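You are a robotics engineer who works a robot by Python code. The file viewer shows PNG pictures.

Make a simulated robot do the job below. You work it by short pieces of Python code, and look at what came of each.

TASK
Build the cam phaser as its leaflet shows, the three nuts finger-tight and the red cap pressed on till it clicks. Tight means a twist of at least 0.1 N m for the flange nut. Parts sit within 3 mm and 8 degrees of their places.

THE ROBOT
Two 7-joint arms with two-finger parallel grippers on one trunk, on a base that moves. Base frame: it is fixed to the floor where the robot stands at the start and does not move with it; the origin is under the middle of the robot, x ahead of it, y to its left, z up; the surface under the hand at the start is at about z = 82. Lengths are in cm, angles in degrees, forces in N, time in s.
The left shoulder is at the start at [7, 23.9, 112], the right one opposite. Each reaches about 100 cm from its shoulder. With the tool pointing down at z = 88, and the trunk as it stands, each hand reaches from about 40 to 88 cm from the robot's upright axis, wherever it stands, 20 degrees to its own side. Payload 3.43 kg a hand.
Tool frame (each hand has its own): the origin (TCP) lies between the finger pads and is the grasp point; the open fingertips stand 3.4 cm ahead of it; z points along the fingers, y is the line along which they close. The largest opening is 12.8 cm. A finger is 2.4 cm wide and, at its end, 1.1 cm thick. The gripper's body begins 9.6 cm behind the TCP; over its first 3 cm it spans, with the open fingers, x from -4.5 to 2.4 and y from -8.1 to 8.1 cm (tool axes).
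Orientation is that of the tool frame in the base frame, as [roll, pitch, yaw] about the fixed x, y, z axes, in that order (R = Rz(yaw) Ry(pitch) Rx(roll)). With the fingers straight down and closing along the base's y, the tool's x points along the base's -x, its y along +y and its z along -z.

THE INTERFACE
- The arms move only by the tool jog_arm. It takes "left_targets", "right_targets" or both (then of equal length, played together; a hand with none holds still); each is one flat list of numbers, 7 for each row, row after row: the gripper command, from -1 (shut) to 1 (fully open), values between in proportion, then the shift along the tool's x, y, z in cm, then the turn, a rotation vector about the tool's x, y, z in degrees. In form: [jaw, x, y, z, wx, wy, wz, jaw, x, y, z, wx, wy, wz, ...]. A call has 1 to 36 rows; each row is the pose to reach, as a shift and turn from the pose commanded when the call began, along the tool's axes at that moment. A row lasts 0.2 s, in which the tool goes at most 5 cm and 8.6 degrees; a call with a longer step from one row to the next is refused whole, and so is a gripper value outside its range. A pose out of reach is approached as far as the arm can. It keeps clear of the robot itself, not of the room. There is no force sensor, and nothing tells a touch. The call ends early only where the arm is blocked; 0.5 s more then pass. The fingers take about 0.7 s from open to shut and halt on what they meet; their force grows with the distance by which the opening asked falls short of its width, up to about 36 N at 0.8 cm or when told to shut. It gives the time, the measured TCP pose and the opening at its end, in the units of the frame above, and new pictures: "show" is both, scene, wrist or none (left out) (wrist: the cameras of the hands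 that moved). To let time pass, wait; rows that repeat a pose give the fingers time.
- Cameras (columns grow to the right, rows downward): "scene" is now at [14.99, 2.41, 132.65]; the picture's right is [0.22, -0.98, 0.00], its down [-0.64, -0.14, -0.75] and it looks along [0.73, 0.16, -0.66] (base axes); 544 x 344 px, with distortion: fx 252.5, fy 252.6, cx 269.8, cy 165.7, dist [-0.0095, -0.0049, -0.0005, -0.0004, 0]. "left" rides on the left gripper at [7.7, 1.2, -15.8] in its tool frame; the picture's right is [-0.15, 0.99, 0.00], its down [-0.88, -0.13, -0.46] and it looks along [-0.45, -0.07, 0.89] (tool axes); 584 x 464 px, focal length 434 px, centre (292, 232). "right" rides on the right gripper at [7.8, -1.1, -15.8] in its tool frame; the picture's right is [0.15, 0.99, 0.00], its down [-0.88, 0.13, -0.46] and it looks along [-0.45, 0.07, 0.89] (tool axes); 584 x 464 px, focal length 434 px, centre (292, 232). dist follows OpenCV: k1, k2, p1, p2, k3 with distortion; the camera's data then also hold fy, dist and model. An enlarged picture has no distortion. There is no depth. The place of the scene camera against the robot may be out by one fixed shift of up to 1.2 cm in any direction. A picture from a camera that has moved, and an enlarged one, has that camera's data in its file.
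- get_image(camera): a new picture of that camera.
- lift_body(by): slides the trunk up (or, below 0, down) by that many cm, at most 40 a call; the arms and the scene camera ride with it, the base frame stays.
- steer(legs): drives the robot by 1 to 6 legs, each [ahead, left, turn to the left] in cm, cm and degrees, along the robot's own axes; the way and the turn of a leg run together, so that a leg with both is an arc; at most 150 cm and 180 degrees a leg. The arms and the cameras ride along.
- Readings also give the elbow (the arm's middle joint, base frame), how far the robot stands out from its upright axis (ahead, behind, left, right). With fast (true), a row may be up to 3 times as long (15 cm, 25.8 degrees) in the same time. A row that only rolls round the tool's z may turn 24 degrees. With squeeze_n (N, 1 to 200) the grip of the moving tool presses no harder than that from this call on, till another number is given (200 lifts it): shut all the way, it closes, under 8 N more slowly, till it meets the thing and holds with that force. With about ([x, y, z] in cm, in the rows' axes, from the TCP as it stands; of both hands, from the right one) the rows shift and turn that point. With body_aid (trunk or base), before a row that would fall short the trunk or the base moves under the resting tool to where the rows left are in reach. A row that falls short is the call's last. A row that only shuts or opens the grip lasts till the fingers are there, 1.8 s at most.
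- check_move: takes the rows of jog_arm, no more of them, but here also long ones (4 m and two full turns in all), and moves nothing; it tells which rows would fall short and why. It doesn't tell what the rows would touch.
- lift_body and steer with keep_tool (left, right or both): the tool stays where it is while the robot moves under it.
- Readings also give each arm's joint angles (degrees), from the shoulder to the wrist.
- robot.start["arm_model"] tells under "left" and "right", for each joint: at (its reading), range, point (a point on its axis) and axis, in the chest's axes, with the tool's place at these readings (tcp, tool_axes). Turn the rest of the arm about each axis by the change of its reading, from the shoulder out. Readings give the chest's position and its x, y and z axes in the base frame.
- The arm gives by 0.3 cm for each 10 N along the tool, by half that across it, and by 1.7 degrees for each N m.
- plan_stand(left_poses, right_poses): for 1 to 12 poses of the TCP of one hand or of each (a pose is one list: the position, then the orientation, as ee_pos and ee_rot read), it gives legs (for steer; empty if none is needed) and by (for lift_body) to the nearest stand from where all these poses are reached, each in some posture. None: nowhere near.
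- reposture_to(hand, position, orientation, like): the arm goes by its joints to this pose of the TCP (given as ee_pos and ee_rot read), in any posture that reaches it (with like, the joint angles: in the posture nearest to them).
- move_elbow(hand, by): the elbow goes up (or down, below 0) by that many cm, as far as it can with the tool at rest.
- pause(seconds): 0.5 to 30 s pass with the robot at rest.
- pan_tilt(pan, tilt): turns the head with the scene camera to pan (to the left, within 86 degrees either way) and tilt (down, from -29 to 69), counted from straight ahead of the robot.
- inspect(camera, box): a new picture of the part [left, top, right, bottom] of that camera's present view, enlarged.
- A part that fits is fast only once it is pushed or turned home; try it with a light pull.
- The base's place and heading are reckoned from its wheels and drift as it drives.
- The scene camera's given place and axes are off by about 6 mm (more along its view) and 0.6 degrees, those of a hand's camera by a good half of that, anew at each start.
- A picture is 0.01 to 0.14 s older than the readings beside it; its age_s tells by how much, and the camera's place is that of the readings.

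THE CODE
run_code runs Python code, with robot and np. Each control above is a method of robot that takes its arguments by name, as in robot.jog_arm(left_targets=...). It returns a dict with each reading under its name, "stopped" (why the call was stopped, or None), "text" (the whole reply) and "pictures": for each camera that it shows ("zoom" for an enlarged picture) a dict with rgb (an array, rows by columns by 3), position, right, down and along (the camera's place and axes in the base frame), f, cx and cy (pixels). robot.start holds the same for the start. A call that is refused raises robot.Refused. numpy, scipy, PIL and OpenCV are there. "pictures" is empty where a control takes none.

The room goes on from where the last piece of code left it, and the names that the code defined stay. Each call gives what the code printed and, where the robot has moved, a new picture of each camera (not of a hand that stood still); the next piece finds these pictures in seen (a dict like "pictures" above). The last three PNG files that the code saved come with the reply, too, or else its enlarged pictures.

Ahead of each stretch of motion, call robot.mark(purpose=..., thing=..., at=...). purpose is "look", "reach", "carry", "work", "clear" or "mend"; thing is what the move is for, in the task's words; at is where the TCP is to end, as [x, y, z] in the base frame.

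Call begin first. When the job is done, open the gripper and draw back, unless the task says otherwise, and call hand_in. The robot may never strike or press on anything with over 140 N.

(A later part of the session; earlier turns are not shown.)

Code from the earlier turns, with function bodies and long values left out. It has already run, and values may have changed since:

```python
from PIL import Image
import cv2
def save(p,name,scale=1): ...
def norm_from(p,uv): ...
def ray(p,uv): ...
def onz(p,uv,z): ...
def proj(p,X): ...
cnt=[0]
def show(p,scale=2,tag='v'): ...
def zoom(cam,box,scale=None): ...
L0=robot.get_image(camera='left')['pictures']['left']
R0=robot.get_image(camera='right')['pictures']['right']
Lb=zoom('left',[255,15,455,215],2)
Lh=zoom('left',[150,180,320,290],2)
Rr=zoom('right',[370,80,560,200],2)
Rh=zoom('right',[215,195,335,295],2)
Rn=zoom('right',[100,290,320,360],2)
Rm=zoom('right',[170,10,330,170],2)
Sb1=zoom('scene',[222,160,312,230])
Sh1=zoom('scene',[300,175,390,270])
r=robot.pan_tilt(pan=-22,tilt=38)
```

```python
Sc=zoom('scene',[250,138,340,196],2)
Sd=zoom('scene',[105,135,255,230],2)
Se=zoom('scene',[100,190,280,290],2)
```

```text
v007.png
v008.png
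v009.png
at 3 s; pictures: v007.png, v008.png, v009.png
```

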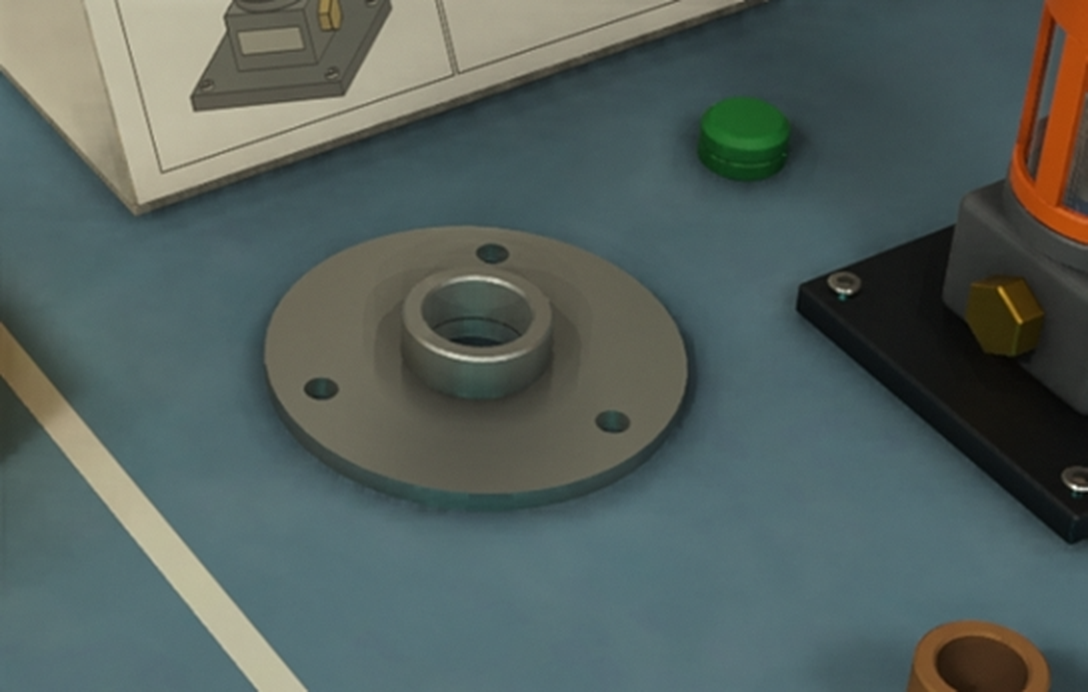

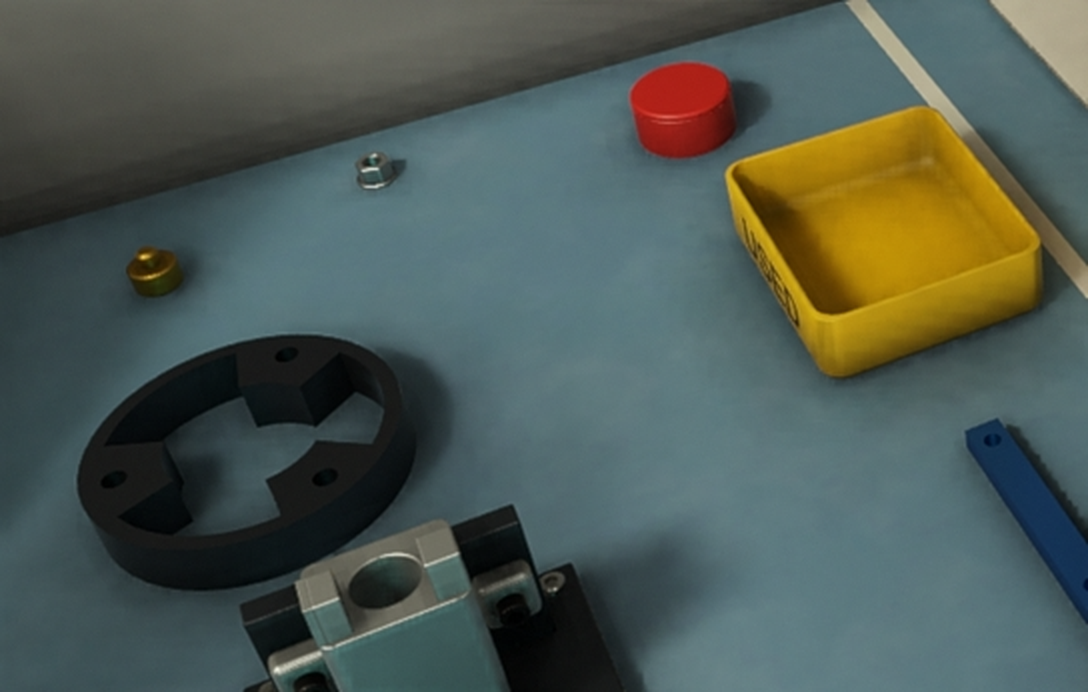

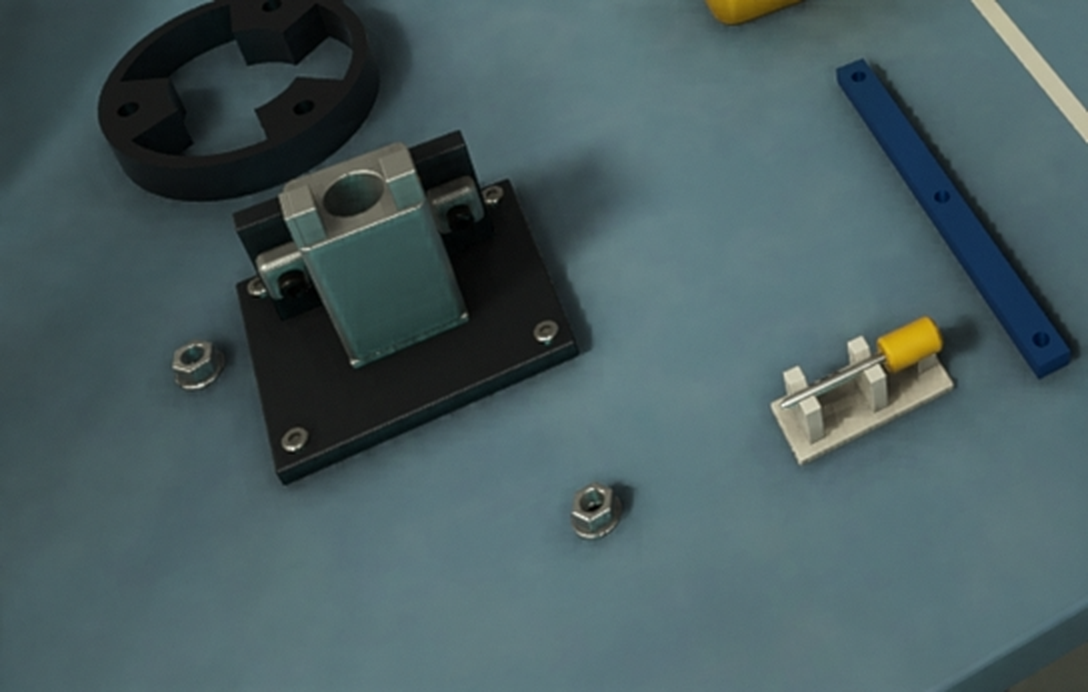

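```python
np.set_printoptions(precision=2,suppress=True,linewidth=160)
def tri(*obs):
    A=np.zeros((3,3));b=np.zeros(3);rs=[]
    for p,uv in obs:
        d=ray(p,uv)[0];M=np.eye(3)-np.outer(d,d);A+=M;b+=M@p['position'];rs.append((M,p['position']))
    X=np.linalg.solve(A,b)
    return X,[round(float(np.linalg.norm(M@(X-o))),2) for M,o in rs]
h=lambda u,v:(u/2,v/2)
print('studs tops')
print(tri((Lb,h(394,514)),(Sb1,(281,152))))
print(tri((Lb,h(791,394)),(Sb1,(188,95))))
print(tri((Lb,h(663,772)),(Sb1,(311,74))))
print('shaft',tri((Lb,h(608,551)),(Sb1,(260,118))))
print('screws',tri((Lb,h(194,280)),(Sb1,(262,303))),tri((Lb,h(816,78)),(Sb1,(108,191))),tri((Lb,h(367,836)),(Sb1,(414,187))))
print('stud foot',tri((Lb,h(385,467)),(Sb1,(281,206))))
print('pin top',tri((Lh,h(149,570)),(Rr,h(564,644)),(Sh1,(284,165))),tri((Lh,h(149,570)),(Rr,h(564,644))))
print('holder corners',tri((Lh,h(157,667)),(Rr,h(451,740))),tri((Lh,h(828,485)),(Rr,h(1044,738))),tri((Lh,h(733,224)),(Rr,h(1108,502))))
print('vane tops',tri((Lh,h(298,443)),(Rr,h(746,574))),tri((Lh,h(368,599)),(Rr,h(715,719))),tri((Lh,h(646,346)),(Rr,h(1049,574))),tri((Lh,h(708,506)),(Rr,h(1011,719))))
print('rotor top',tri((Rr,h(285,380)),(Sh1,(337,251))))
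print('housing holes',tri((Rh,h(417,297)),(Sd,h(325,477))),tri((Rh,h(881,524)),(Sd,h(113,479))),tri((Rh,h(443,751)),(Sd,h(287,355))))
print('nuts',tri((Rm,h(307,117)),(Se,h(594,498))),tri((Rm,h(897,811)),(Se,h(194,357))),tri((Rn,h(682,562)),(Sd,h(374,161))))
print('cap',tri((Rn,h(186,493)),(Sd,h(681,91))))
print('cover',onz(Sc,h(477,311),84),onz(Sc,[h(492,253),h(321,388),h(612,421)],82.5))
print('plug',onz(L0,(389,212),83))
```

```text
studs tops
(array([44.01, 50.06, 91.54]), [0.04, 0.04])
(array([42.86, 57.2 , 91.74]), [0.06, 0.06])
(array([49.64, 54.52, 91.72]), [0.01, 0.01])
shaft (array([45.45, 53.91, 90.84]), [0.01, 0.01])
screws (array([40.21, 46.76, 85.23]), [0.1, 0.1]) (array([38.26, 59.18, 85.66]), [0.12, 0.12]) (array([52.76, 48.6 , 85.4 ]), [0.06, 0.06])
stud foot (array([43.98, 50.05, 87.72]), [0.03, 0.03])
pin top (array([57.26, 32.45, 85.37]), [0.09, 0.76, 0.76]) (array([57.59, 32.09, 84.38]), [0.06, 0.06])
holder corners (array([60.35, 31.09, 82.86]), [0.02, 0.02]) (array([58.51, 43.45, 82.76]), [0.03, 0.03]) (array([53.51, 42.71, 82.73]), [0.03, 0.03])
vane tops (array([55.64, 35.17, 84.39]), [0.04, 0.04]) (array([58.66, 35.62, 84.42]), [0.06, 0.06]) (array([54.78, 41.16, 84.29]), [0.04, 0.04]) (array([57.79, 41.61, 84.32]), [0.05, 0.05])
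rotor top (array([52.8 , 25.11, 86.57]), [0.69, 0.69])
housing holes (array([68.28,  7.99, 86.13]), [0.01, 0.01]) (array([70.75, 14.86, 86.32]), [0.01, 0.01]) (array([75.47,  9.15, 86.27]), [0.04, 0.04])
nuts (array([46.61, -0.41, 84.48]), [0.01, 0.01]) (array([57.9 , 12.47, 84.57]), [0.05, 0.05]) (array([88.63,  5.75, 85.48]), [0.18, 0.18])
cap (array([87.14, -7.65, 86.73]), [0.22, 0.22])
cover [ 71.3  -33.31  84.  ] [[ 75.28 -35.77  82.5 ]
 [ 71.54 -28.9   82.5 ]
 [ 67.43 -35.47  82.5 ]]
plug [57.05 57.4  83.  ]
at 3 s; pictures: none, as the robot has not moved
```

```python
S0=robot.start['pictures']['scene']
print('table edge',onz(S0,[(5,275),(190,288),(450,308),(540,314)],82))
print('back edge',onz(S0,[(250,123),(400,129)],82), onz(Sd,[h(0,236),h(850,2)],82))
print('by R cam: cap',onz(Rn,h(186,493),84),'nut3',onz(Rn,h(682,562),83),'nut1',onz(Rm,h(307,117),83),'nut2',onz(Rm,h(897,811),83),'housing',onz(Rh,h(580,515),84),'rotor',onz(Rr,h(285,380),85))
D=[180,0,180]
try:
    print(robot.plan_stand(left_poses=[[46.5,54.5,90]+D,[54,24,87]+D,[57,38,87]+D,[57,57,86]+D],right_poses=[[46.5,54.5,92,180,0,225],[72,-34,86]+D,[90,-8,86]+D,[91.5,6,86]+D,[47.5,-1,86]+D])['text'])
except Exception as e: print(e)
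robot.mark(purpose='look',thing='room for the base at the bench',at=[51.3,10.1,119.8])
r=robot.pan_tilt(pan=20,tilt=66)
S3=r['pictures']['scene']; show(S3,2)
```

```text
table edge [[ 26.14  60.75  82.  ]
 [ 32.48  22.27  82.  ]
 [ 39.43 -26.76  82.  ]
 [ 41.61 -43.18  82.  ]]
back edge [[ 93.8   27.47  82.  ]
 [101.92 -27.38  82.  ]] [[ 94.36  22.14  82.  ]
 [100.06 -18.17  82.  ]]
by R cam: cap [89.41 -8.35 84.  ] nut3 [90.74  5.76 83.  ] nut1 [46.7  -0.69 83.  ] nut2 [58.36 12.53 83.  ] housing [72.55 10.73 84.  ] rotor [53.11 24.88 85.  ]
legs: [[7.5, 15.0, 0.0], [0.0, 0.0, 30.0]]
by: 20.0
at 5 s; pictures: scene, v010.png
```

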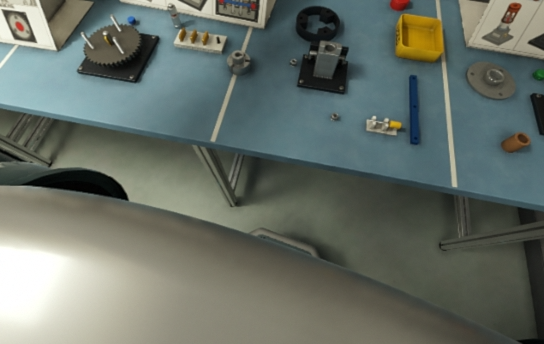

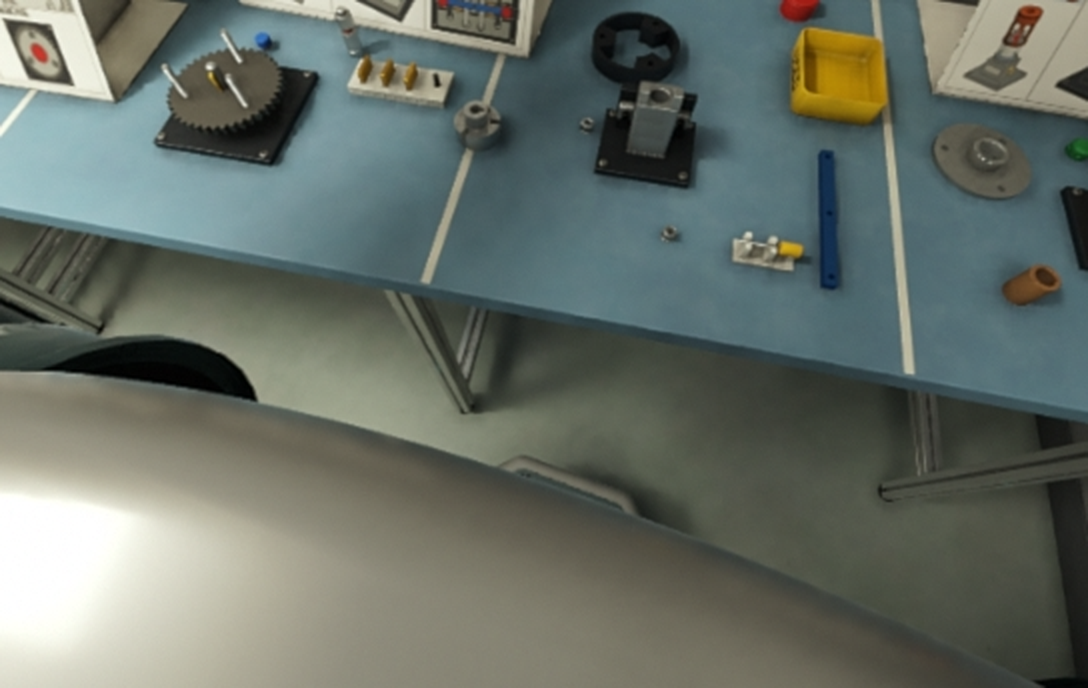

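```python
print('legs',onz(S3,[(235,206),(441,246),(50,165)],0))
for z in (5,15,25,35): print(z,onz(S3,[h(502,465),h(522,456),h(622,492),h(636,514)],z).round(0).tolist())
Z=zoom('scene',[215,190,345,275],2)
from scipy.spatial.transform import Rotation as Rot
from scipy.optimize import least_squares
AM=robot.start['arm_model']
def fk_chest(side,q,pts=False):
    m=AM[side];R=np.eye(3);t=np.zeros(3);P=[]
    for i in range(7):
        a=np.array(m['axis'][i]);p=np.array(m['point'][i])
        P.append(R@p+t)
        Ri=Rot.from_rotvec(a/np.linalg.norm(a)*np.radians(q[i]-m['at'][i])).as_matrix()
        t=t+R@(p-Ri@p);R=R@Ri
    X=R@np.array(m['tcp'])+t;RT=R@np.array(m['tool_axes']).T
    return (X,RT,np.array(P)) if pts else (X,RT)
for s in('left','right'):
    P=np.array(AM[s]['point']);print(s,np.linalg.norm(P[3]-P[1]),np.linalg.norm(P[5]-P[3]),np.linalg.norm(np.array(AM[s]['tcp'])-P[5]))
    print(fk_chest(s,[0,0,0,0,0,0,0],True))
```

```text
legs [[ 37.41  31.08   0.  ]
 [ 53.36 -72.33   0.  ]
 [ 23.22 138.42   0.  ]]
5 [[27.0, 18.0, 5.0], [31.0, 14.0, 5.0], [31.0, -11.0, 5.0], [27.0, -16.0, 5.0]]
15 [[26.0, 16.0, 15.0], [29.0, 13.0, 15.0], [29.0, -10.0, 15.0], [26.0, -14.0, 15.0]]
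25 [[25.0, 15.0, 25.0], [28.0, 12.0, 25.0], [28.0, -9.0, 25.0], [25.0, -13.0, 25.0]]
35 [[23.0, 14.0, 35.0], [26.0, 11.0, 35.0], [26.0, -8.0, 35.0], [24.0, -11.0, 35.0]]
v011.png
left 42.964417836158326 33.81605240118959 23.60058685711014
(array([  6.95,  23.91, -99.99]), array([[-1., -0.,  0.],
       [ 0.,  1.,  0.],
       [-0.,  0., -1.]]), array([[  6.63,  16.09,   0.09],
       [  6.63,  23.7 ,   0.11],
       [  6.67,  23.73, -12.75],
       [ 10.03,  23.79, -42.72],
       [  6.8 ,  23.81, -53.5 ],
       [  6.87,  23.86, -76.39],
       [  6.9 ,  23.87, -81.89]]))
right 42.960796082009466 33.8220549346133 23.600529655073423
(array([   6.95,  -23.95, -100.1 ]), array([[-1.,  0.,  0.],
       [ 0.,  1.,  0.],
       [-0.,  0., -1.]]), array([[  6.63, -16.57,   0.02],
       [  6.64, -24.19,   0.  ],
       [  6.68, -24.15, -12.85],
       [ 10.03, -24.09, -42.83],
       [  6.79, -24.06, -53.61],
       [  6.87, -24.01, -76.5 ],
       [  6.89, -24.  , -82.  ]]))
at 5 s; pictures: v011.png
```

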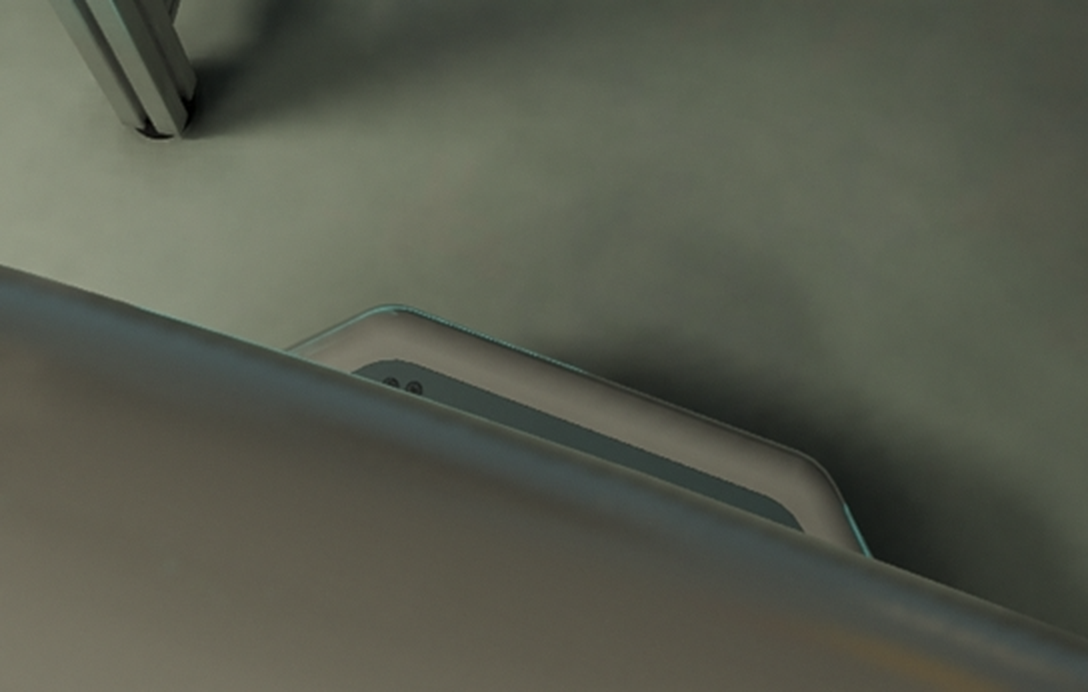

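```python
def Rz(a): return Rot.from_euler('z',a,degrees=True).as_matrix()
def Rdown(yaw): # yaw 0 = standard down pose (tool x = -base x)
    return Rz(yaw)@np.diag([-1.,1,-1])
lo=np.array(AM['left']['range'])[:,0];hi=np.array(AM['left']['range'])[:,1]
def ik(side,X,R,q0,w=0.002):
    mid=(lo+hi)/2
    def f(q):
        x,r=fk_chest(side,q)
        return np.r_[x-X,30*Rot.from_matrix(r@R.T).as_rotvec(),w*(q-q0),0.2*((q-mid)/((hi-lo)/2))**9]
    s=least_squares(f,np.clip(q0,lo+1,hi-1),bounds=(lo,hi))
    return s.x,np.linalg.norm(s.fun[:6])
T={'phaser':[46.7,54.8,94],'rotor':[53.1,24.9,87.5],'housing':[72.5,10.7,86],'vane':[57,38,87],'cover':[72,-34,86],'nut1':[46.7,-.7,86],'nut1up':[46.7,-.7,96],'nut2':[58.4,12.5,86],'nut3':[90.7,5.8,86],'cap':[89.4,-8.4,86],'plug':[57,57,86]}
q0=np.array(AM['left']['at'])
for st in ([8,-7,-15,0],[8,-5,-15,8],[10,-4,-12,8]):
    print(st)
    for k,X in T.items():
        Xc=Rz(-st[2])@(np.array(X)-[st[0],st[1],111.9+st[3]])
        q,e=ik('left',Xc,Rz(-st[2])@Rdown(9),q0)
        P=fk_chest('left',q,True)[2]
        print('  ',k,q.round(0),round(e,2),'elbow',(Rz(st[2])@P[3]+[st[0],st[1],111.9+st[3]]).round(0))
print(robot.plan_stand(left_poses=[v+[180,0,189] for v in T.values()])['text'])
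```

```text
[8, -7, -15, 0]
   phaser [ 32. 130. -64. 112. 116. -58.   7.] 0.0 elbow [ 18.  51. 134.]
   rotor [-16. 102.   6. 138.  90. -74.  75.] 0.0 elbow [ 37.  53. 120.]
   housing [-56. 139.  32. 105. 110. -54.  68.] 0.0 elbow [ 55.  33. 129.]
   vane [  4. 115. -31. 122. 101. -56.  45.] 0.0 elbow [ 32.  52. 129.]
   cover [-66. 147.  61. 110. 102. -46.  95.] 23.98 elbow [ 60.  25. 126.]
   nut1 [-64. 147.  54. 144.  87. -60. 129.] 0.71 elbow [ 59.  26. 127.]
   nut1up [-52. 143.  62. 144. 107. -65. 120.] 0.05 elbow [ 55.  29. 133.]
   nut2 [-47. 131.  26. 132.  94. -52.  90.] 0.0 elbow [ 51.  38. 130.]
   nut3 [-66. 147.  39.  74. 123. -57.  48.] 5.04 elbow [ 60.  26. 125.]
   cap [-66. 147.  48.  85. 113. -54.  64.] 11.49 elbow [ 60.  26. 125.]
   plug [ 11. 116. -51.  96. 118. -52.   6.] 0.0 elbow [ 30.  53. 129.]
[8, -5, -15, 8]
   phaser [ 19. 127. -67. 116. 113. -41.  11.] 0.0 elbow [ 24.  53. 142.]
   rotor [-43. 109.  14. 138.  77. -60.  84.] 0.0 elbow [ 43.  52. 129.]
   housing [-65. 143.  30. 103. 106. -45.  72.] 0.01 elbow [ 59.  31. 133.]
   vane [ -7. 106. -25. 122.  87. -55.  54.] 0.0 elbow [ 35.  55. 130.]
   cover [-66. 147.  54. 112.  98. -38.  96.] 28.31 elbow [ 60.  28. 134.]
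   nut1 [-66. 147.  41. 143.  73. -49. 131.] 4.62 elbow [ 60.  28. 133.]
   nut1up [-66. 147.  61. 144.  90. -65. 130.] 0.19 elbow [ 60.  27. 134.]
   nut2 [-59. 137.  26. 129.  81. -44. 101.] 0.0 elbow [ 56.  36. 134.]
   nut3 [-66. 147.  32.  82. 122. -44.  51.] 9.16 elbow [ 60.  28. 133.]
   cap [-66. 147.  41.  91. 112. -43.  67.] 15.71 elbow [ 60.  28. 133.]
   plug [ -1. 112. -48.  98. 114. -42.  11.] 0.0 elbow [ 33.  55. 134.]
[10, -4, -12, 8]
   phaser [ 17. 126. -63. 120. 110. -41.  16.] 0.0 elbow [ 24.  54. 142.]
   rotor [-49. 117.  18. 140.  75. -55.  91.] 0.01 elbow [ 46.  51. 131.]
   housing [-66. 147.  34. 104. 104. -45.  76.] 0.01 elbow [ 60.  32. 133.]
   vane [-12.  99. -13. 125.  83. -64.  57.] 0.0 elbow [ 34.  58. 126.]
   cover [-66. 147.  56. 115.  97. -37.  97.] 31.17 elbow [ 60.  31. 134.]
   nut1 [-66. 147.  44. 144.  75. -48. 129.] 6.99 elbow [ 60.  32. 133.]
   nut1up [-66. 147.  63. 144.  92. -63. 127.] 2.78 elbow [ 60.  31. 134.]
   nut2 [-62. 141.  31. 131.  80. -45. 105.] 0.01 elbow [ 58.  36. 134.]
   nut3 [-66. 147.  36.  86. 117. -44.  56.] 10.69 elbow [ 60.  32. 133.]
   cap [-66. 147.  44.  95. 108. -42.  70.] 17.8 elbow [ 60.  31. 133.]
   plug [ -3. 111. -43. 101. 109. -43.  16.] 0.0 elbow [ 33.  57. 133.]
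legs: [[7.5, 7.5, 0.0], [0.0, 0.0, -60.0]]
by: -30.0
at 5 s; pictures: scene
```

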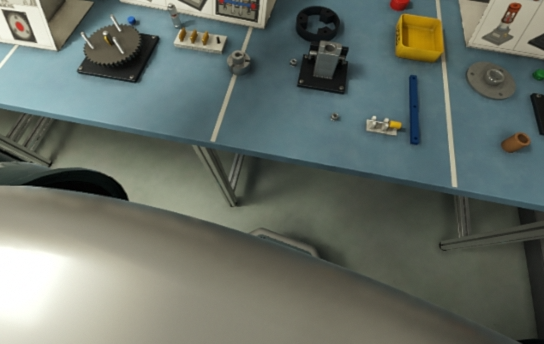

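```python
for q0 in ([100,40,-75,100,-85,80,0],[100,40,-75,100,95,-80,0]):
  q0=np.array(q0,float)
  for st in ([8,-7,-15,0],[8,-3,-22,5]):
    print(st,q0)
    for k,X in T.items():
        Xc=Rz(-st[2])@(np.array(X)-[st[0],st[1],111.9+st[3]])
        q,e=ik('left',Xc,Rz(-st[2])@Rdown(9),q0)
        P=fk_chest('left',q,True)[2]
        print('  ',k,q.round(0),round(e,2),'elbow',(Rz(st[2])@P[3]+[st[0],st[1],111.9+st[3]]).round(0))
```

```text
[8, -7, -15, 0] [100.  40. -75. 100. -85.  80.   0.]
   phaser [  87.  119.  -80.  112.  -86.   96. -163.] 0.0 elbow [ 13.  56. 114.]
   rotor [  87.   88.  -89.  138.  -91.   89. -105.] 0.0 elbow [ 36.  54. 112.]
   housing [  89.   56.  -93.  105.  -91.   87. -106.] 0.0 elbow [ 55.  40. 112.]
   vane [  85.   98.  -89.  122.  -91.   87. -132.] 0.0 elbow [ 29.  56. 112.]
   cover [ 89.  -3. -92.  57. -90.  87. -96.] 0.0 elbow [ 60.  -2. 111.]
   nut1 [ 91.  41. -97. 144. -94.  86. -53.] 0.71 elbow [ 61.  30. 112.]
   nut1up [100.  41. -84. 144. -76.  91. -53.] 0.04 elbow [ 60.  30. 118.]
   nut2 [ 89.  66. -93. 132. -93.  87. -90.] 0.0 elbow [ 50.  45. 111.]
   nut3 [  88.   33.  -91.   56.  -90.   88. -133.] 0.0 elbow [ 62.  24. 111.]
   cap [  88.   18.  -91.   49.  -90.   88. -126.] 0.0 elbow [ 63.  13. 111.]
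   plug [  86.  106.  -91.   96.  -89.   85. -165.] 0.01 elbow [ 23.  57. 113.]
[8, -3, -22, 5] [100.  40. -75. 100. -85.  80.   0.]
   phaser [  88.  130.  -89.  119.  -89.   89. -160.] 0.0 elbow [ 13.  58. 118.]
   rotor [  80.   92.  -94.  143. -100.   82.  -98.] 0.01 elbow [ 40.  56. 117.]
   housing [  85.   61.  -95.  109.  -95.   82. -101.] 0.0 elbow [ 58.  41. 115.]
   vane [  79.  105.  -94.  127.  -96.   77. -127.] 0.0 elbow [ 31.  59. 118.]
   cover [ 85.   1. -93.  56. -92.  84. -93.] 0.0 elbow [ 62.  -2. 113.]
   nut1 [  85.   41. -102.  144. -103.   84.  -45.] 0.73 elbow [ 64.  28. 114.]
   nut1up [ 98.  42. -93. 144. -83.  86. -47.] 1.36 elbow [ 64.  28. 122.]
   nut2 [  84.   69.  -97.  135. -101.   82.  -82.] 0.0 elbow [ 54.  46. 115.]
   nut3 [  84.   40.  -91.   63.  -92.   84. -127.] 0.0 elbow [ 65.  27. 113.]
   cap [  84.   25.  -91.   54.  -92.   84. -120.] 0.0 elbow [ 66.  16. 113.]
   plug [  83.  114.  -99.  103.  -90.   75. -161.] 0.0 elbow [ 24.  59. 118.]
[8, -7, -15, 0] [100.  40. -75. 100.  95. -80.   0.]
   phaser [ 83. 120. -78. 112.  96. -94.  17.] 0.0 elbow [ 13.  56. 115.]
   rotor [ 87.  88. -89. 138.  89. -89.  75.] 0.0 elbow [ 36.  54. 112.]
   housing [ 88.  56. -92. 105.  88. -87.  74.] 0.0 elbow [ 55.  40. 111.]
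   vane [ 85.  98. -89. 122.  89. -87.  47.] 0.0 elbow [ 29.  56. 112.]
   cover [ 89.  -3. -92.  57.  91. -87.  84.] 0.0 elbow [ 60.  -2. 111.]
   nut1 [ 89.  41. -94. 144.  86. -87. 127.] 0.71 elbow [ 60.  30. 111.]
   nut1up [109.  41. -96. 144. 105. -83. 125.] 0.04 elbow [ 59.  31. 123.]
   nut2 [ 87.  66. -91. 132.  87. -88.  90.] 0.0 elbow [ 50.  45. 111.]
   nut3 [ 88.  33. -91.  56.  90. -88.  47.] 0.0 elbow [ 62.  24. 111.]
   cap [ 88.  18. -91.  49.  90. -88.  54.] 0.0 elbow [ 63.  13. 111.]
   plug [ 85. 106. -91.  96.  91. -85.  15.] 0.0 elbow [ 23.  57. 113.]
[8, -3, -22, 5] [100.  40. -75. 100.  95. -80.   0.]
   phaser [ 86. 130. -88. 119.  92. -88.  20.] 0.0 elbow [ 13.  58. 119.]
   rotor [ 81.  92. -95. 143.  80. -82.  82.] 0.01 elbow [ 40.  56. 117.]
   housing [ 81.  61. -91. 109.  84. -84.  79.] 0.0 elbow [ 58.  41. 114.]
   vane [ 83. 105. -96. 127.  84. -78.  53.] 0.0 elbow [ 31.  59. 118.]
   cover [ 84.   1. -92.  56.  86. -85.  87.] 0.0 elbow [ 62.  -2. 113.]
   nut1 [ 78.  42. -94. 144.  77. -90. 133.] 0.72 elbow [ 64.  28. 110.]
   nut1up [101.  42. -97. 144.  97. -84. 133.] 1.35 elbow [ 64.  28. 123.]
   nut2 [ 78.  69. -91. 135.  79. -85.  97.] 0.0 elbow [ 54.  46. 113.]
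   nut3 [ 83.  40. -90.  63.  88. -84.  53.] 0.0 elbow [ 65.  27. 113.]
   cap [ 84.  25. -90.  54.  87. -85.  60.] 0.0 elbow [ 66.  16. 113.]
   plug [ 84. 115. -99. 103.  89. -75.  19.] 0.0 elbow [ 24.  59. 118.]
at 5 s; pictures: none, as the robot has not moved
```

```python
from PIL import ImageDraw
def pose_of(r,side='left'):
    return np.array(r[side+'_ee_pos'],float),Rot.from_euler('xyz',r[side+'_ee_rot'],degrees=True).as_matrix()
r=robot.get_image(camera='left');print(r.keys());L0=r['pictures']['left']
X0,Rr0=pose_of(r)
def camR(p): return np.stack([p['right'],p['down'],p['along']],1)
np.set_printoptions(precision=4)
print(X0,r['left_ee_rot'],Rr0.T@(L0['position']-X0),'\n',Rr0.T@camR(L0))
print(repr(L0['position']),repr(L0['right']))
def overlay(p,pts=None,lines=None,scale=2,grid=False,col=(255,0,0),gain=1):
    a=p['rgb']
    if gain!=1: a=(255*(a/255.)**(1/gain)).astype(np.uint8)
    im=Image.fromarray(a).resize((int(a.shape[1]*scale),int(a.shape[0]*scale)),Image.BICUBIC);d=ImageDraw.Draw(im)
    if pts is not None:
        for u,v in proj(p,pts)*scale:
            d.line([u-6,v,u+6,v],fill=col);d.line([u,v-6,u,v+6],fill=col)
    for i,l in enumerate(lines or []):
        c=col
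        if isinstance(l,tuple): l,c=l
        d.line([tuple(x) for x in proj(p,l)*scale],fill=c)
    cnt[0]+=1;n=f'v{cnt[0]:03d}.png';im.save(n);return n
F1=zoom('left',[90,160,190,240]);F2=zoom('left',[410,125,510,205])
tips=np.array([[x,y,3.4] for x in(-1.2,1.2) for y in(-6.4,6.4,-7.5,7.5)])
overlay(F1,tips@Rr0.T+X0,gain=1.4);overlay(F2,tips@Rr0.T+X0,gain=1.4)
print(F1['f'],F1['cx'],F1['cy'])
```

```text
dict_keys(['stopped', 'text', 'taken', 'pictures'])
Traceback (most recent call last):
  File "code14", line 6, in <module>
    X0,Rr0=pose_of(r)
           ~~~~~~~^^^
  File "code14", line 4, in pose_of
    return np.array(r[side+'_ee_pos'],float),Rot.from_euler('xyz',r[side+'_ee_rot'],degrees=True).as_matrix()
                    ~^^^^^^^^^^^^^^^^
KeyError: 'left_ee_pos'
at 5 s; pictures: none, as the robot has not moved
```

```python
print(r['text'],r['taken'])
np.set_printoptions(precision=4)
def camR(p): return np.stack([p['right'],p['down'],p['along']],1)
Xs,Rs=pose_of(robot.start);ps=robot.start['pictures']['left']
print(Rs.T@(ps['position']-Xs),'\n',Rs.T@camR(ps))
CAMt=Rs.T@(ps['position']-Xs);CAMR=Rs.T@camR(ps)
print(repr(L0['position']),repr(L0['right']))
def overlay(p,pts=None,lines=None,scale=2,grid=False,col=(255,0,0),gain=1):
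    a=p['rgb']
    if gain!=1: a=(255*(a/255.)**(1/gain)).astype(np.uint8)
    im=Image.fromarray(a).resize((int(a.shape[1]*scale),int(a.shape[0]*scale)),Image.BICUBIC);d=ImageDraw.Draw(im)
    if pts is not None:
        for u,v in proj(p,pts)*scale:
            d.line([u-6,v,u+6,v],fill=col);d.line([u,v-6,u,v+6],fill=col)
    for i,l in enumerate(lines or []):
        c=col
        if isinstance(l,tuple): l,c=l
        d.line([tuple(x) for x in proj(p,l)*scale],fill=c)
    cnt[0]+=1;n=f'v{cnt[0]:03d}.png';im.save(n);return n
Rr0=camR(L0)@CAMR.T;X0=L0['position']-Rr0@CAMt
F1=zoom('left',[90,160,190,240]);F2=zoom('left',[410,125,510,205])
tips=np.array([[x,y,3.4] for x in(-1.2,1.2) for y in(-6.4,6.4,-7.5,7.5)])
overlay(F1,tips@Rr0.T+X0,gain=1.4);overlay(F2,tips@Rr0.T+X0,gain=1.4)
print(F1['f'],F1['cx'],F1['cy'],F2['f'],F2['cx'],F2['cy'])
```

```text
taken 
[  7.7478   1.2635 -15.71  ] 
 [[-0.1471 -0.881  -0.4496]
 [ 0.9891 -0.1299 -0.069 ]
 [ 0.0024 -0.4548  0.8905]]
array([ 35.25,  49.56, 128.04]) array([ 0.1451,  0.9894, -0.0027])
2516.0 1173.6 417.6 2516.0 -682.4 620.6
at 5 s; pictures: v012.png, v013.png
```

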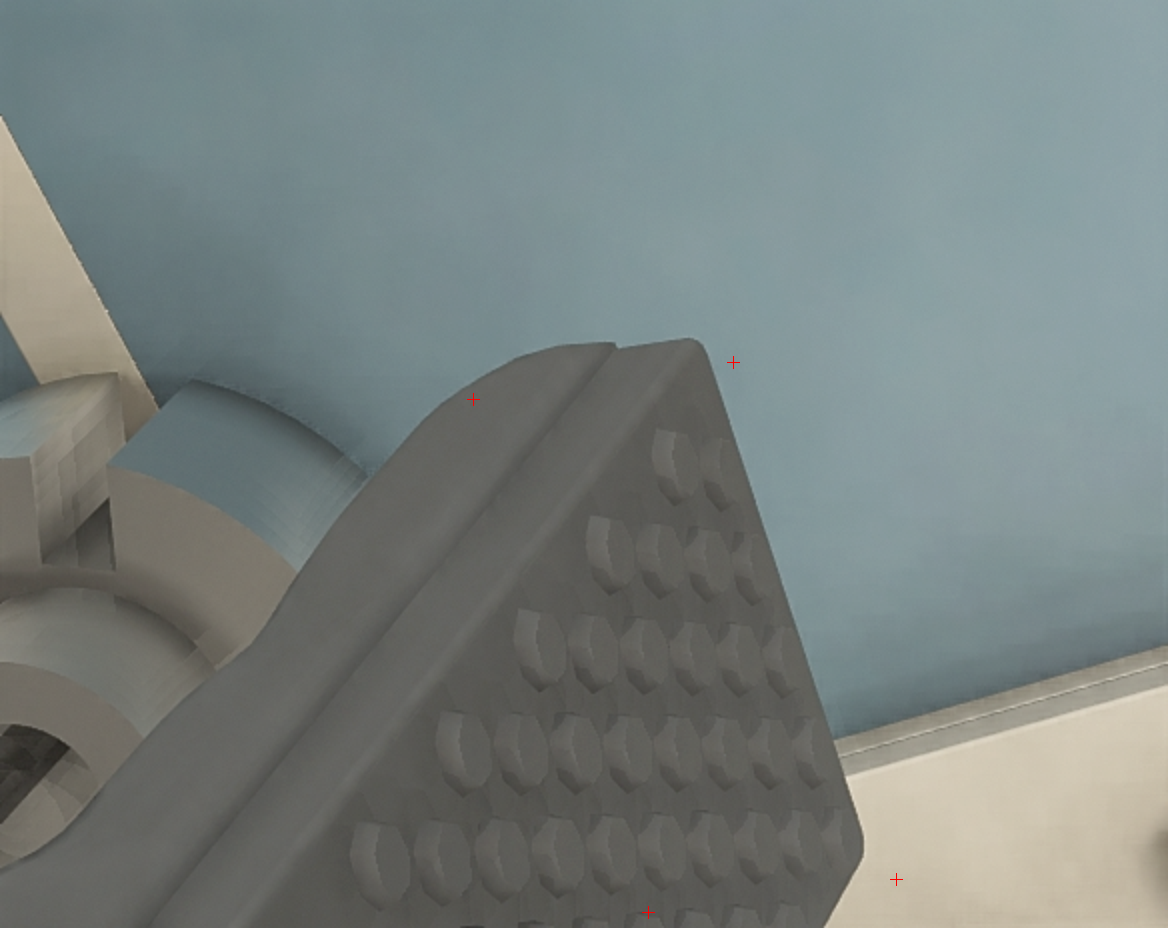

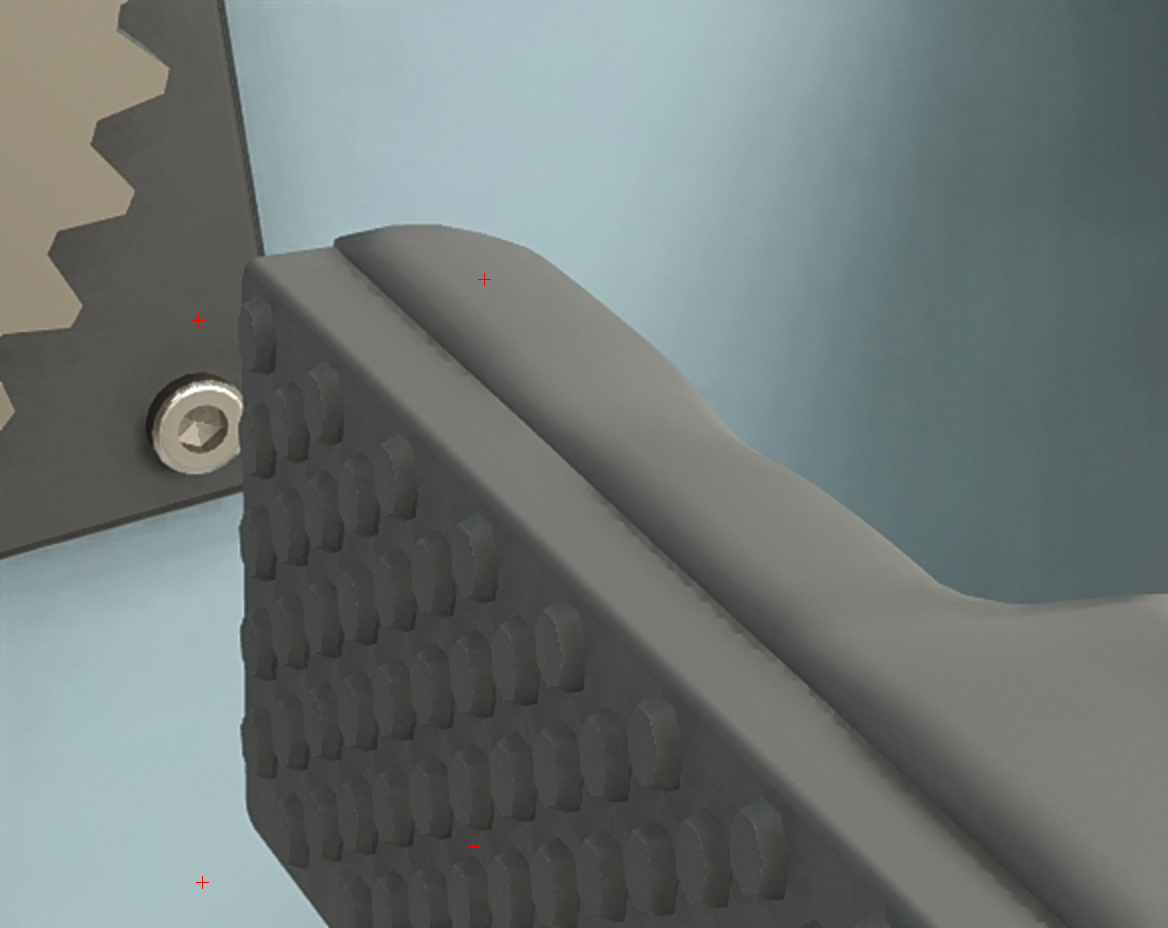

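```python
def g(p): return cv2.cvtColor(p['rgb'],cv2.COLOR_RGB2GRAY).astype(np.float32)
def shift(a,b,box):
    l,t,r_,bt=box
    w=np.eye(2,3,dtype=np.float32)
    cc,w=cv2.findTransformECC(g(a)[t:bt,l:r_],g(b)[t:bt,l:r_],w,cv2.MOTION_TRANSLATION,(3,100,1e-6),None,3)
    return w[:,2]
P=onz(ps,(355,120),86)
print('measured',shift(ps,L0,(270,40,420,190)),'predicted',proj(L0,P)-proj(ps,P))
pr=robot.start['pictures']['right']
P=onz(pr,(240,130),83)
print('measured',shift(pr,R0,(185,85,320,180)),'predicted',proj(R0,P)-proj(pr,P))
for i in range(3):
    q=robot.get_image(camera='left')['pictures']['left'];print(q['position'],q['along'],q['age_s'],shift(L0,q,(270,40,420,190)))
print(Lb['position'],Lb['along'],L0['position'],L0['along'])
```

```text
measured [ 0.3115 -0.2478] predicted [[-0.7262 -0.2424]]
measured [0.2797 0.6083] predicted [[0.4099 0.617 ]]
[ 35.25  49.56 128.04] [ 0.4498 -0.0684 -0.8905] 0.033 [0.0003 0.0017]
[ 35.25  49.56 128.04] [ 0.4498 -0.0684 -0.8905] 0.033 [0.0001 0.0017]
[ 35.25  49.56 128.04] [ 0.4498 -0.0684 -0.8905] 0.033 [-0.0063  0.0024]
[ 35.25  49.56 128.04] [ 0.4497 -0.0684 -0.8906] [ 35.25  49.56 128.04] [ 0.4498 -0.0684 -0.8905]
at 5 s; pictures: none, as the robot has not moved
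```

```python
np.set_printoptions(precision=2)
for a,b in [((30,457),(320,216)),((108,466),(349,234)),((42,563),(290,274)),((116,570),(318,291))]:
    print(tri((F1,h(*a)),(Rr,h(*b))))
zt=84.1
sl=onz(Rr,[h(334,225),h(121,377),h(329,471)],zt);print(sl)
c=sl.mean(0);print('centre',c,np.linalg.norm(sl-c,axis=1),np.degrees(np.arctan2(*(sl-c)[:,1::-1].T)))
for z in(85,85.3,85.6): print(z,onz(Rr,h(285,380),z))

# ---------- motion helpers
ST={'r':None,'cmd':{}}
def yaw_of(R): return np.degrees(np.arctan2(-R[1,0],-R[0,0]))
def jawv(w): return float(np.clip(w/6.4-1,-1,1))
def rows_for(X0,R0,poses,jaws):
    out=[]
    for (X,R),j in zip(poses,jaws):
        out+= [float(j)]+list(map(float,R0.T@(X-X0)))+list(map(float,Rot.from_matrix(R0.T@R).as_rotvec(degrees=True)))
    return out
def path(X0,y0,wps,vmax=20.,wmax=40.,acc=40.,rnd=3.,vend=None):
    """wps: list of (X,yaw[,v]); returns rows of (X,yaw,progress) on a rounded, smoothly timed path"""
    P=[np.r_[X0,y0]]+[np.r_[w[0],w[1]] for w in wps];V=[(w[2] if len(w)>2 else vmax) for w in wps]
    pts=[P[0]];vs=[V[0]]
    def seg(a,b,v):
        n=max(2,int(max(np.linalg.norm((b-a)[:3])/0.05,abs(b[3]-a[3])/0.3)))
        for t in np.linspace(0,1,n)[1:]: pts.append(a+(b-a)*t);vs.append(v)
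    cur=P[0]
    for i in range(1,len(P)):
        if i<len(P)-1:
            l0=np.linalg.norm((P[i]-P[i-1])[:3]);l1=np.linalg.norm((P[i+1]-P[i])[:3])
            r0=min(rnd,l0*.5)/max(l0,1e-6);r1=min(rnd,l1*.5)/max(l1,1e-6)
            a=P[i]+(P[i-1]-P[i])*r0;b=P[i]+(P[i+1]-P[i])*r1
            seg(cur,a,V[i-1])
            for t in np.linspace(0,1,80)[1:]: pts.append((1-t)**2*a+2*t*(1-t)*P[i]+t*t*b);vs.append(V[i-1]*(1-t)+V[i]*t)
            cur=b
        else: seg(cur,P[i],V[i-1])
    pts=np.array(pts);vs=np.array(vs)[1:]
    d=np.diff(pts,axis=0);dl=np.linalg.norm(d[:,:3],axis=1);da=abs(d[:,3])
    ds=np.maximum(np.maximum(dl,da*vmax/wmax),1e-7)
    v=np.minimum(vmax,vs*ds/np.maximum(dl,1e-9))
    s=np.cumsum(ds)-ds/2;v=np.minimum(v,np.sqrt(2*acc*s));v=np.minimum(v,np.sqrt(2*acc*(ds.sum()-s)))
    for i in range(1,len(v)): v[i]=min(v[i],np.sqrt(v[i-1]**2+2*acc*ds[i]))
    for i in range(len(v)-2,-1,-1): v[i]=min(v[i],np.sqrt(v[i+1]**2+2*acc*ds[i]))
    t=np.r_[0,np.cumsum(ds/v)];n=max(1,int(np.ceil(t[-1]/0.2)))
    tt=np.linspace(0,t[-1],n+1)[1:]
    return np.stack([np.interp(tt,t,pts[:,k]) for k in range(4)],1)
Xr,Rr_=pose_of(robot.start,'right')
pp=path(Xr,0,[([42,-40,118],-30)])
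rowsR=rows_for(Xr,Rdown(0),[(p[:3],Rdown(p[3])) for p in pp],[1]*len(pp))
print(len(pp),robot.check_move(right_targets=rowsR)['text'])
qa=np.array([-2.4,120.8,15.7,111.0,123.1,-89.7,26.0]);C=np.array([0.33,0.2,111.87])
qb,e=ik('left',np.array([53.1,24.9,96])-C,Rdown(97),np.array([100,50,-80,115,95,-85,140.]));print(qb,e)
for t in np.linspace(0,1,9):
    x,R,P=fk_chest('left',qa+(qb-qa)*t,True);print(x+C,R[:,2],P[3]+C)
```

```text
(array([50.29, 25.02, 84.  ]), [0.07, 0.07])
(array([50.52, 25.68, 83.92]), [0.05, 0.05])
(array([51.38, 24.75, 84.  ]), [0.04, 0.04])
(array([51.6 , 25.39, 83.92]), [0.02, 0.02])
[[50.33 25.28 84.1 ]
 [53.69 22.03 84.1 ]
 [54.88 26.51 84.1 ]]
centre [52.96 24.6  84.1 ] [2.72 2.68 2.7 ] [165.68 -74.3   44.83]
85 [53.11 24.88 85.  ]
85.3 [53.05 24.79 85.3 ]
85.6 [52.99 24.7  85.6 ]
16 every row is in reach
[ 108.27   49.01 -102.19  115.9   101.7   -86.4   162.25] 0.00254143437103259
[ 42.55  47.98 112.73] [ 0.  0. -1.] [ 10.98  60.2  134.61]
[ 40.31  51.93 108.57] [ 0.04 -0.12 -0.99] [  6.94  63.62 128.37]
[ 39.98  52.33 103.27] [ 0.06 -0.24 -0.97] [  6.05  65.82 121.35]
[41.6  49.51 98.36] [ 0.05 -0.35 -0.94] [  8.33  66.74 114.93]
[44.4  44.31 94.96] [ 0.01 -0.41 -0.91] [ 13.21  66.38 110.35]
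[47.36 37.97 93.38] [-0.04 -0.41 -0.91] [ 19.69  64.79 108.53]
[49.78 31.84 93.3 ] [-0.07 -0.34 -0.94] [ 26.5   62.1  109.88]
[51.56 27.17 94.22] [-0.06 -0.2  -0.98] [ 32.34  58.49 114.25]
[53.1 24.9 96. ] [-0. -0. -1.] [ 36.12  54.12 121.05]
at 5 s; pictures: scene
```

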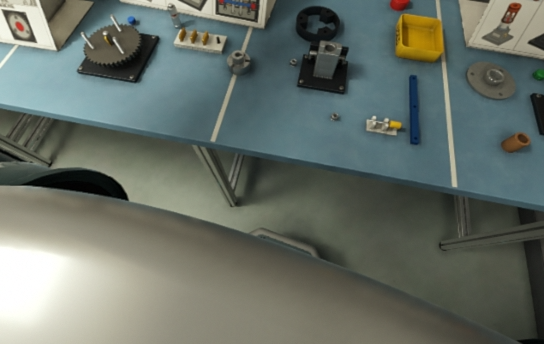

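```python
Xl=np.array([43.0,48.22,112.34])
def chk(X0,y0,wps):
    rows=rows_for(X0,Rdown(y0),[(np.array(w[0],float),Rdown(w[1])) for w in wps],[1]*len(wps))
    return robot.check_move(left_targets=rows)['text']
print(chk(Xl,0,[([53,24.7,96],75),([53,24.7,87.5],75),([53,24.7,98],75),([46.7,54.8,98],-21),([46.7,54.8,91],-21),([46.7,54.8,100],-21),([72.5,10.7,100],0),([72.5,10.7,86],0)]))
qb,e=ik('left',np.array([52.5,26,104])-C,Rdown(75),np.array([105,50,-85,115,100,-88,140.]));print(qb,e)
for t in np.linspace(0,1,9):
    x,R,P=fk_chest('left',qa+(qb-qa)*t,True);print(x+C,R[:,2],P[3]+C,[(x+C+R@[0,s*7,3.4]).round(0) for s in(-1,1)])
```

```text
left hand would fall short: row 7, 8 (row 7: joint 1, 2 at its end (1 is at the shoulder); short by 12.5 cm and 5.0 degrees; another posture of the arm reaches the last pose; with body_aid the robot looks for a place from which the rows are in reach)
[113.79  49.79 -96.86 113.16 108.75 -94.47 138.2 ] 0.00030453278237792925
[ 42.55  47.98 112.73] [ 0.  0. -1.] [ 10.98  60.2  134.61] [array([ 43.,  41., 109.]), array([ 43.,  55., 109.])]
[ 40.08  51.77 109.49] [ 0.04 -0.12 -0.99] [  6.72  63.57 128.47] [array([ 43.,  45., 107.]), array([ 38.,  58., 105.])]
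[ 39.61  52.2  105.12] [ 0.06 -0.26 -0.96] [  5.75  65.77 121.53] [array([ 44.,  46., 104.]), array([ 36.,  57., 100.])]
[ 41.18  49.63 101.16] [ 0.06 -0.37 -0.93] [  8.06  66.73 115.25] [array([ 46.,  44., 100.]), array([36., 53., 96.])]
[44.   44.84 98.72] [ 0.02 -0.43 -0.9 ] [ 13.01  66.42 110.97] [array([50., 40., 98.]), array([39., 47., 94.])]
[47.03 38.95 98.13] [-0.03 -0.43 -0.9 ] [ 19.51  64.92 109.61] [array([53., 34., 97.]), array([41., 41., 94.])]
[49.52 33.15 99.1 ] [-0.07 -0.36 -0.93] [ 26.16  62.33 111.55] [array([55., 29., 97.]), array([43., 35., 95.])]
[ 51.26  28.56 101.12] [-0.06 -0.21 -0.98] [ 31.6   58.8  116.57] [array([57., 25., 98.]), array([45., 31., 98.])]
[ 52.5  26.  104. ] [-0.  0. -1.] [ 34.65  54.5  123.93] [array([ 59.,  24., 101.]), array([ 46.,  28., 101.])]
at 5 s; pictures: scene
```

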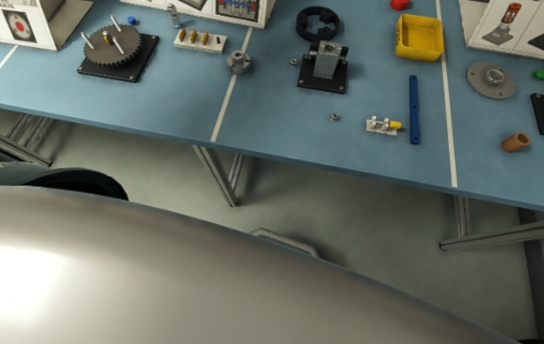

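```python
robot.mark(purpose='clear',thing='right hand out of the way of the parts',at=[42,-40,118])
r=robot.jog_arm(right_targets=rowsR,show='none');print(r['stopped'],r['right_ee_pos'],r['right_elbow'])
robot.mark(purpose='reach',thing='rotor',at=[53,24.7,87.6])
def rpy(R): return [float(a) for a in Rot.from_matrix(R).as_euler('xyz',degrees=True)]
tgt=np.array([52.8,25.2,105.])
qb,e=ik('left',tgt-C,Rdown(75),np.array([102,50,-85,115,100,-88,140.]));print(qb)
r=robot.reposture_to(hand='left',position=list(map(float,tgt)),orientation=rpy(Rdown(75)),like=list(map(float,qb)))
print(r['text']);ST['r']=r;ST['cmd']=[tgt.copy(),75.]
```

```text
None [41.97, -40.24, 117.92] [20.73, -62.03, 126.19]
[114.42  48.44 -96.41 112.01 109.66 -95.02 138.55]
clock: 16.1
left_ee_pos: [52.69, 25.3, 105.0]
left_ee_rot: [179.8, 0.2, -104.9]
left_gripper_width: 12.79
left_joint angles: [113.3, 48.7, -93.9, 112.7, 109.2, -96.6, 139.8]
left_elbow: [35.15, 54.05, 123.8]
right_ee_pos: [41.82, -40.42, 118.02]
right_ee_rot: [179.9, 0.1, 150.1]
right_gripper_width: 12.79
right_joint angles: [140.4, 66.7, -102.0, 112.9, -57.2, 113.2, -99.1]
right_elbow: [20.17, -61.87, 127.01]
trunk travel left (down, up): [-60.0, 34.0]
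robot x, y, heading: [-0.04, -0.09, 0.2]
stands out: [60.9, 29.9, 61.1, 69.9]
chest position: [0.49, -0.12, 111.89]
chest axes: [[1.0, 0.0, -0.0032], [0.0, 1.0, 0.0005], [0.0032, -0.0005, 1.0]]
head pan, tilt: [20.0, 66.0]
at 16 s; pictures: scene, right, left
```

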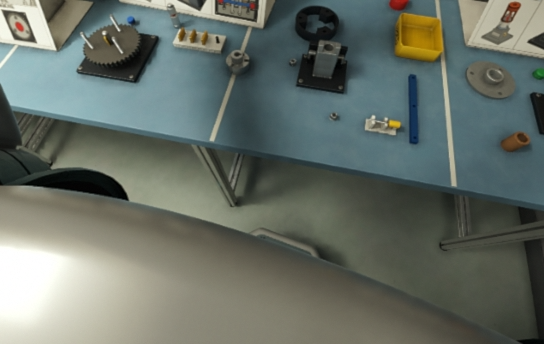

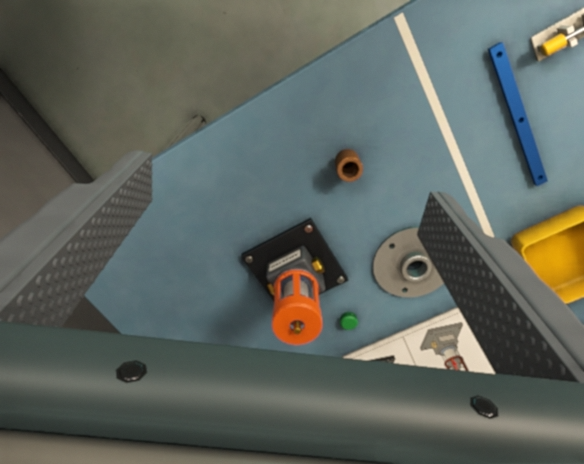

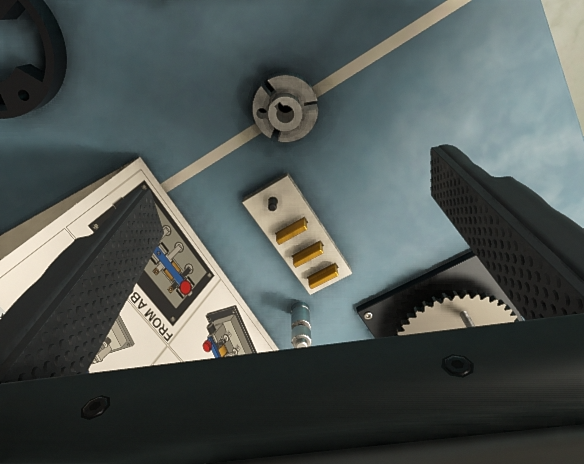

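```python
SAMP=[]
def sample(r,p):
    X,R=pose_of(r);SAMP.append((R.T@(p['position']-X),Rot.from_matrix(R.T@camR(p))))
sample(robot.start,ps);sample(r,seen['left'])
print([s[0] for s in SAMP],[s[1].as_rotvec(degrees=True) for s in SAMP])
L1=seen['left'];R1=seen['right']
A1=zoom('left',[236,68,334,146],2)
A2=zoom('left',[225,168,385,296],2)
A3=zoom('left',[345,245,530,345],2)
Rc1=zoom('right',[360,215,460,305])
```

```text
[array([  7.75,   1.26, -15.71]), array([  7.8 ,   1.09, -15.81])] [array([-19.89, -23.3 ,  96.39]), array([-19.85, -23.31,  96.31])]
v014.png
v015.png
v016.png
at 16 s; pictures: v014.png, v015.png, v016.png
```

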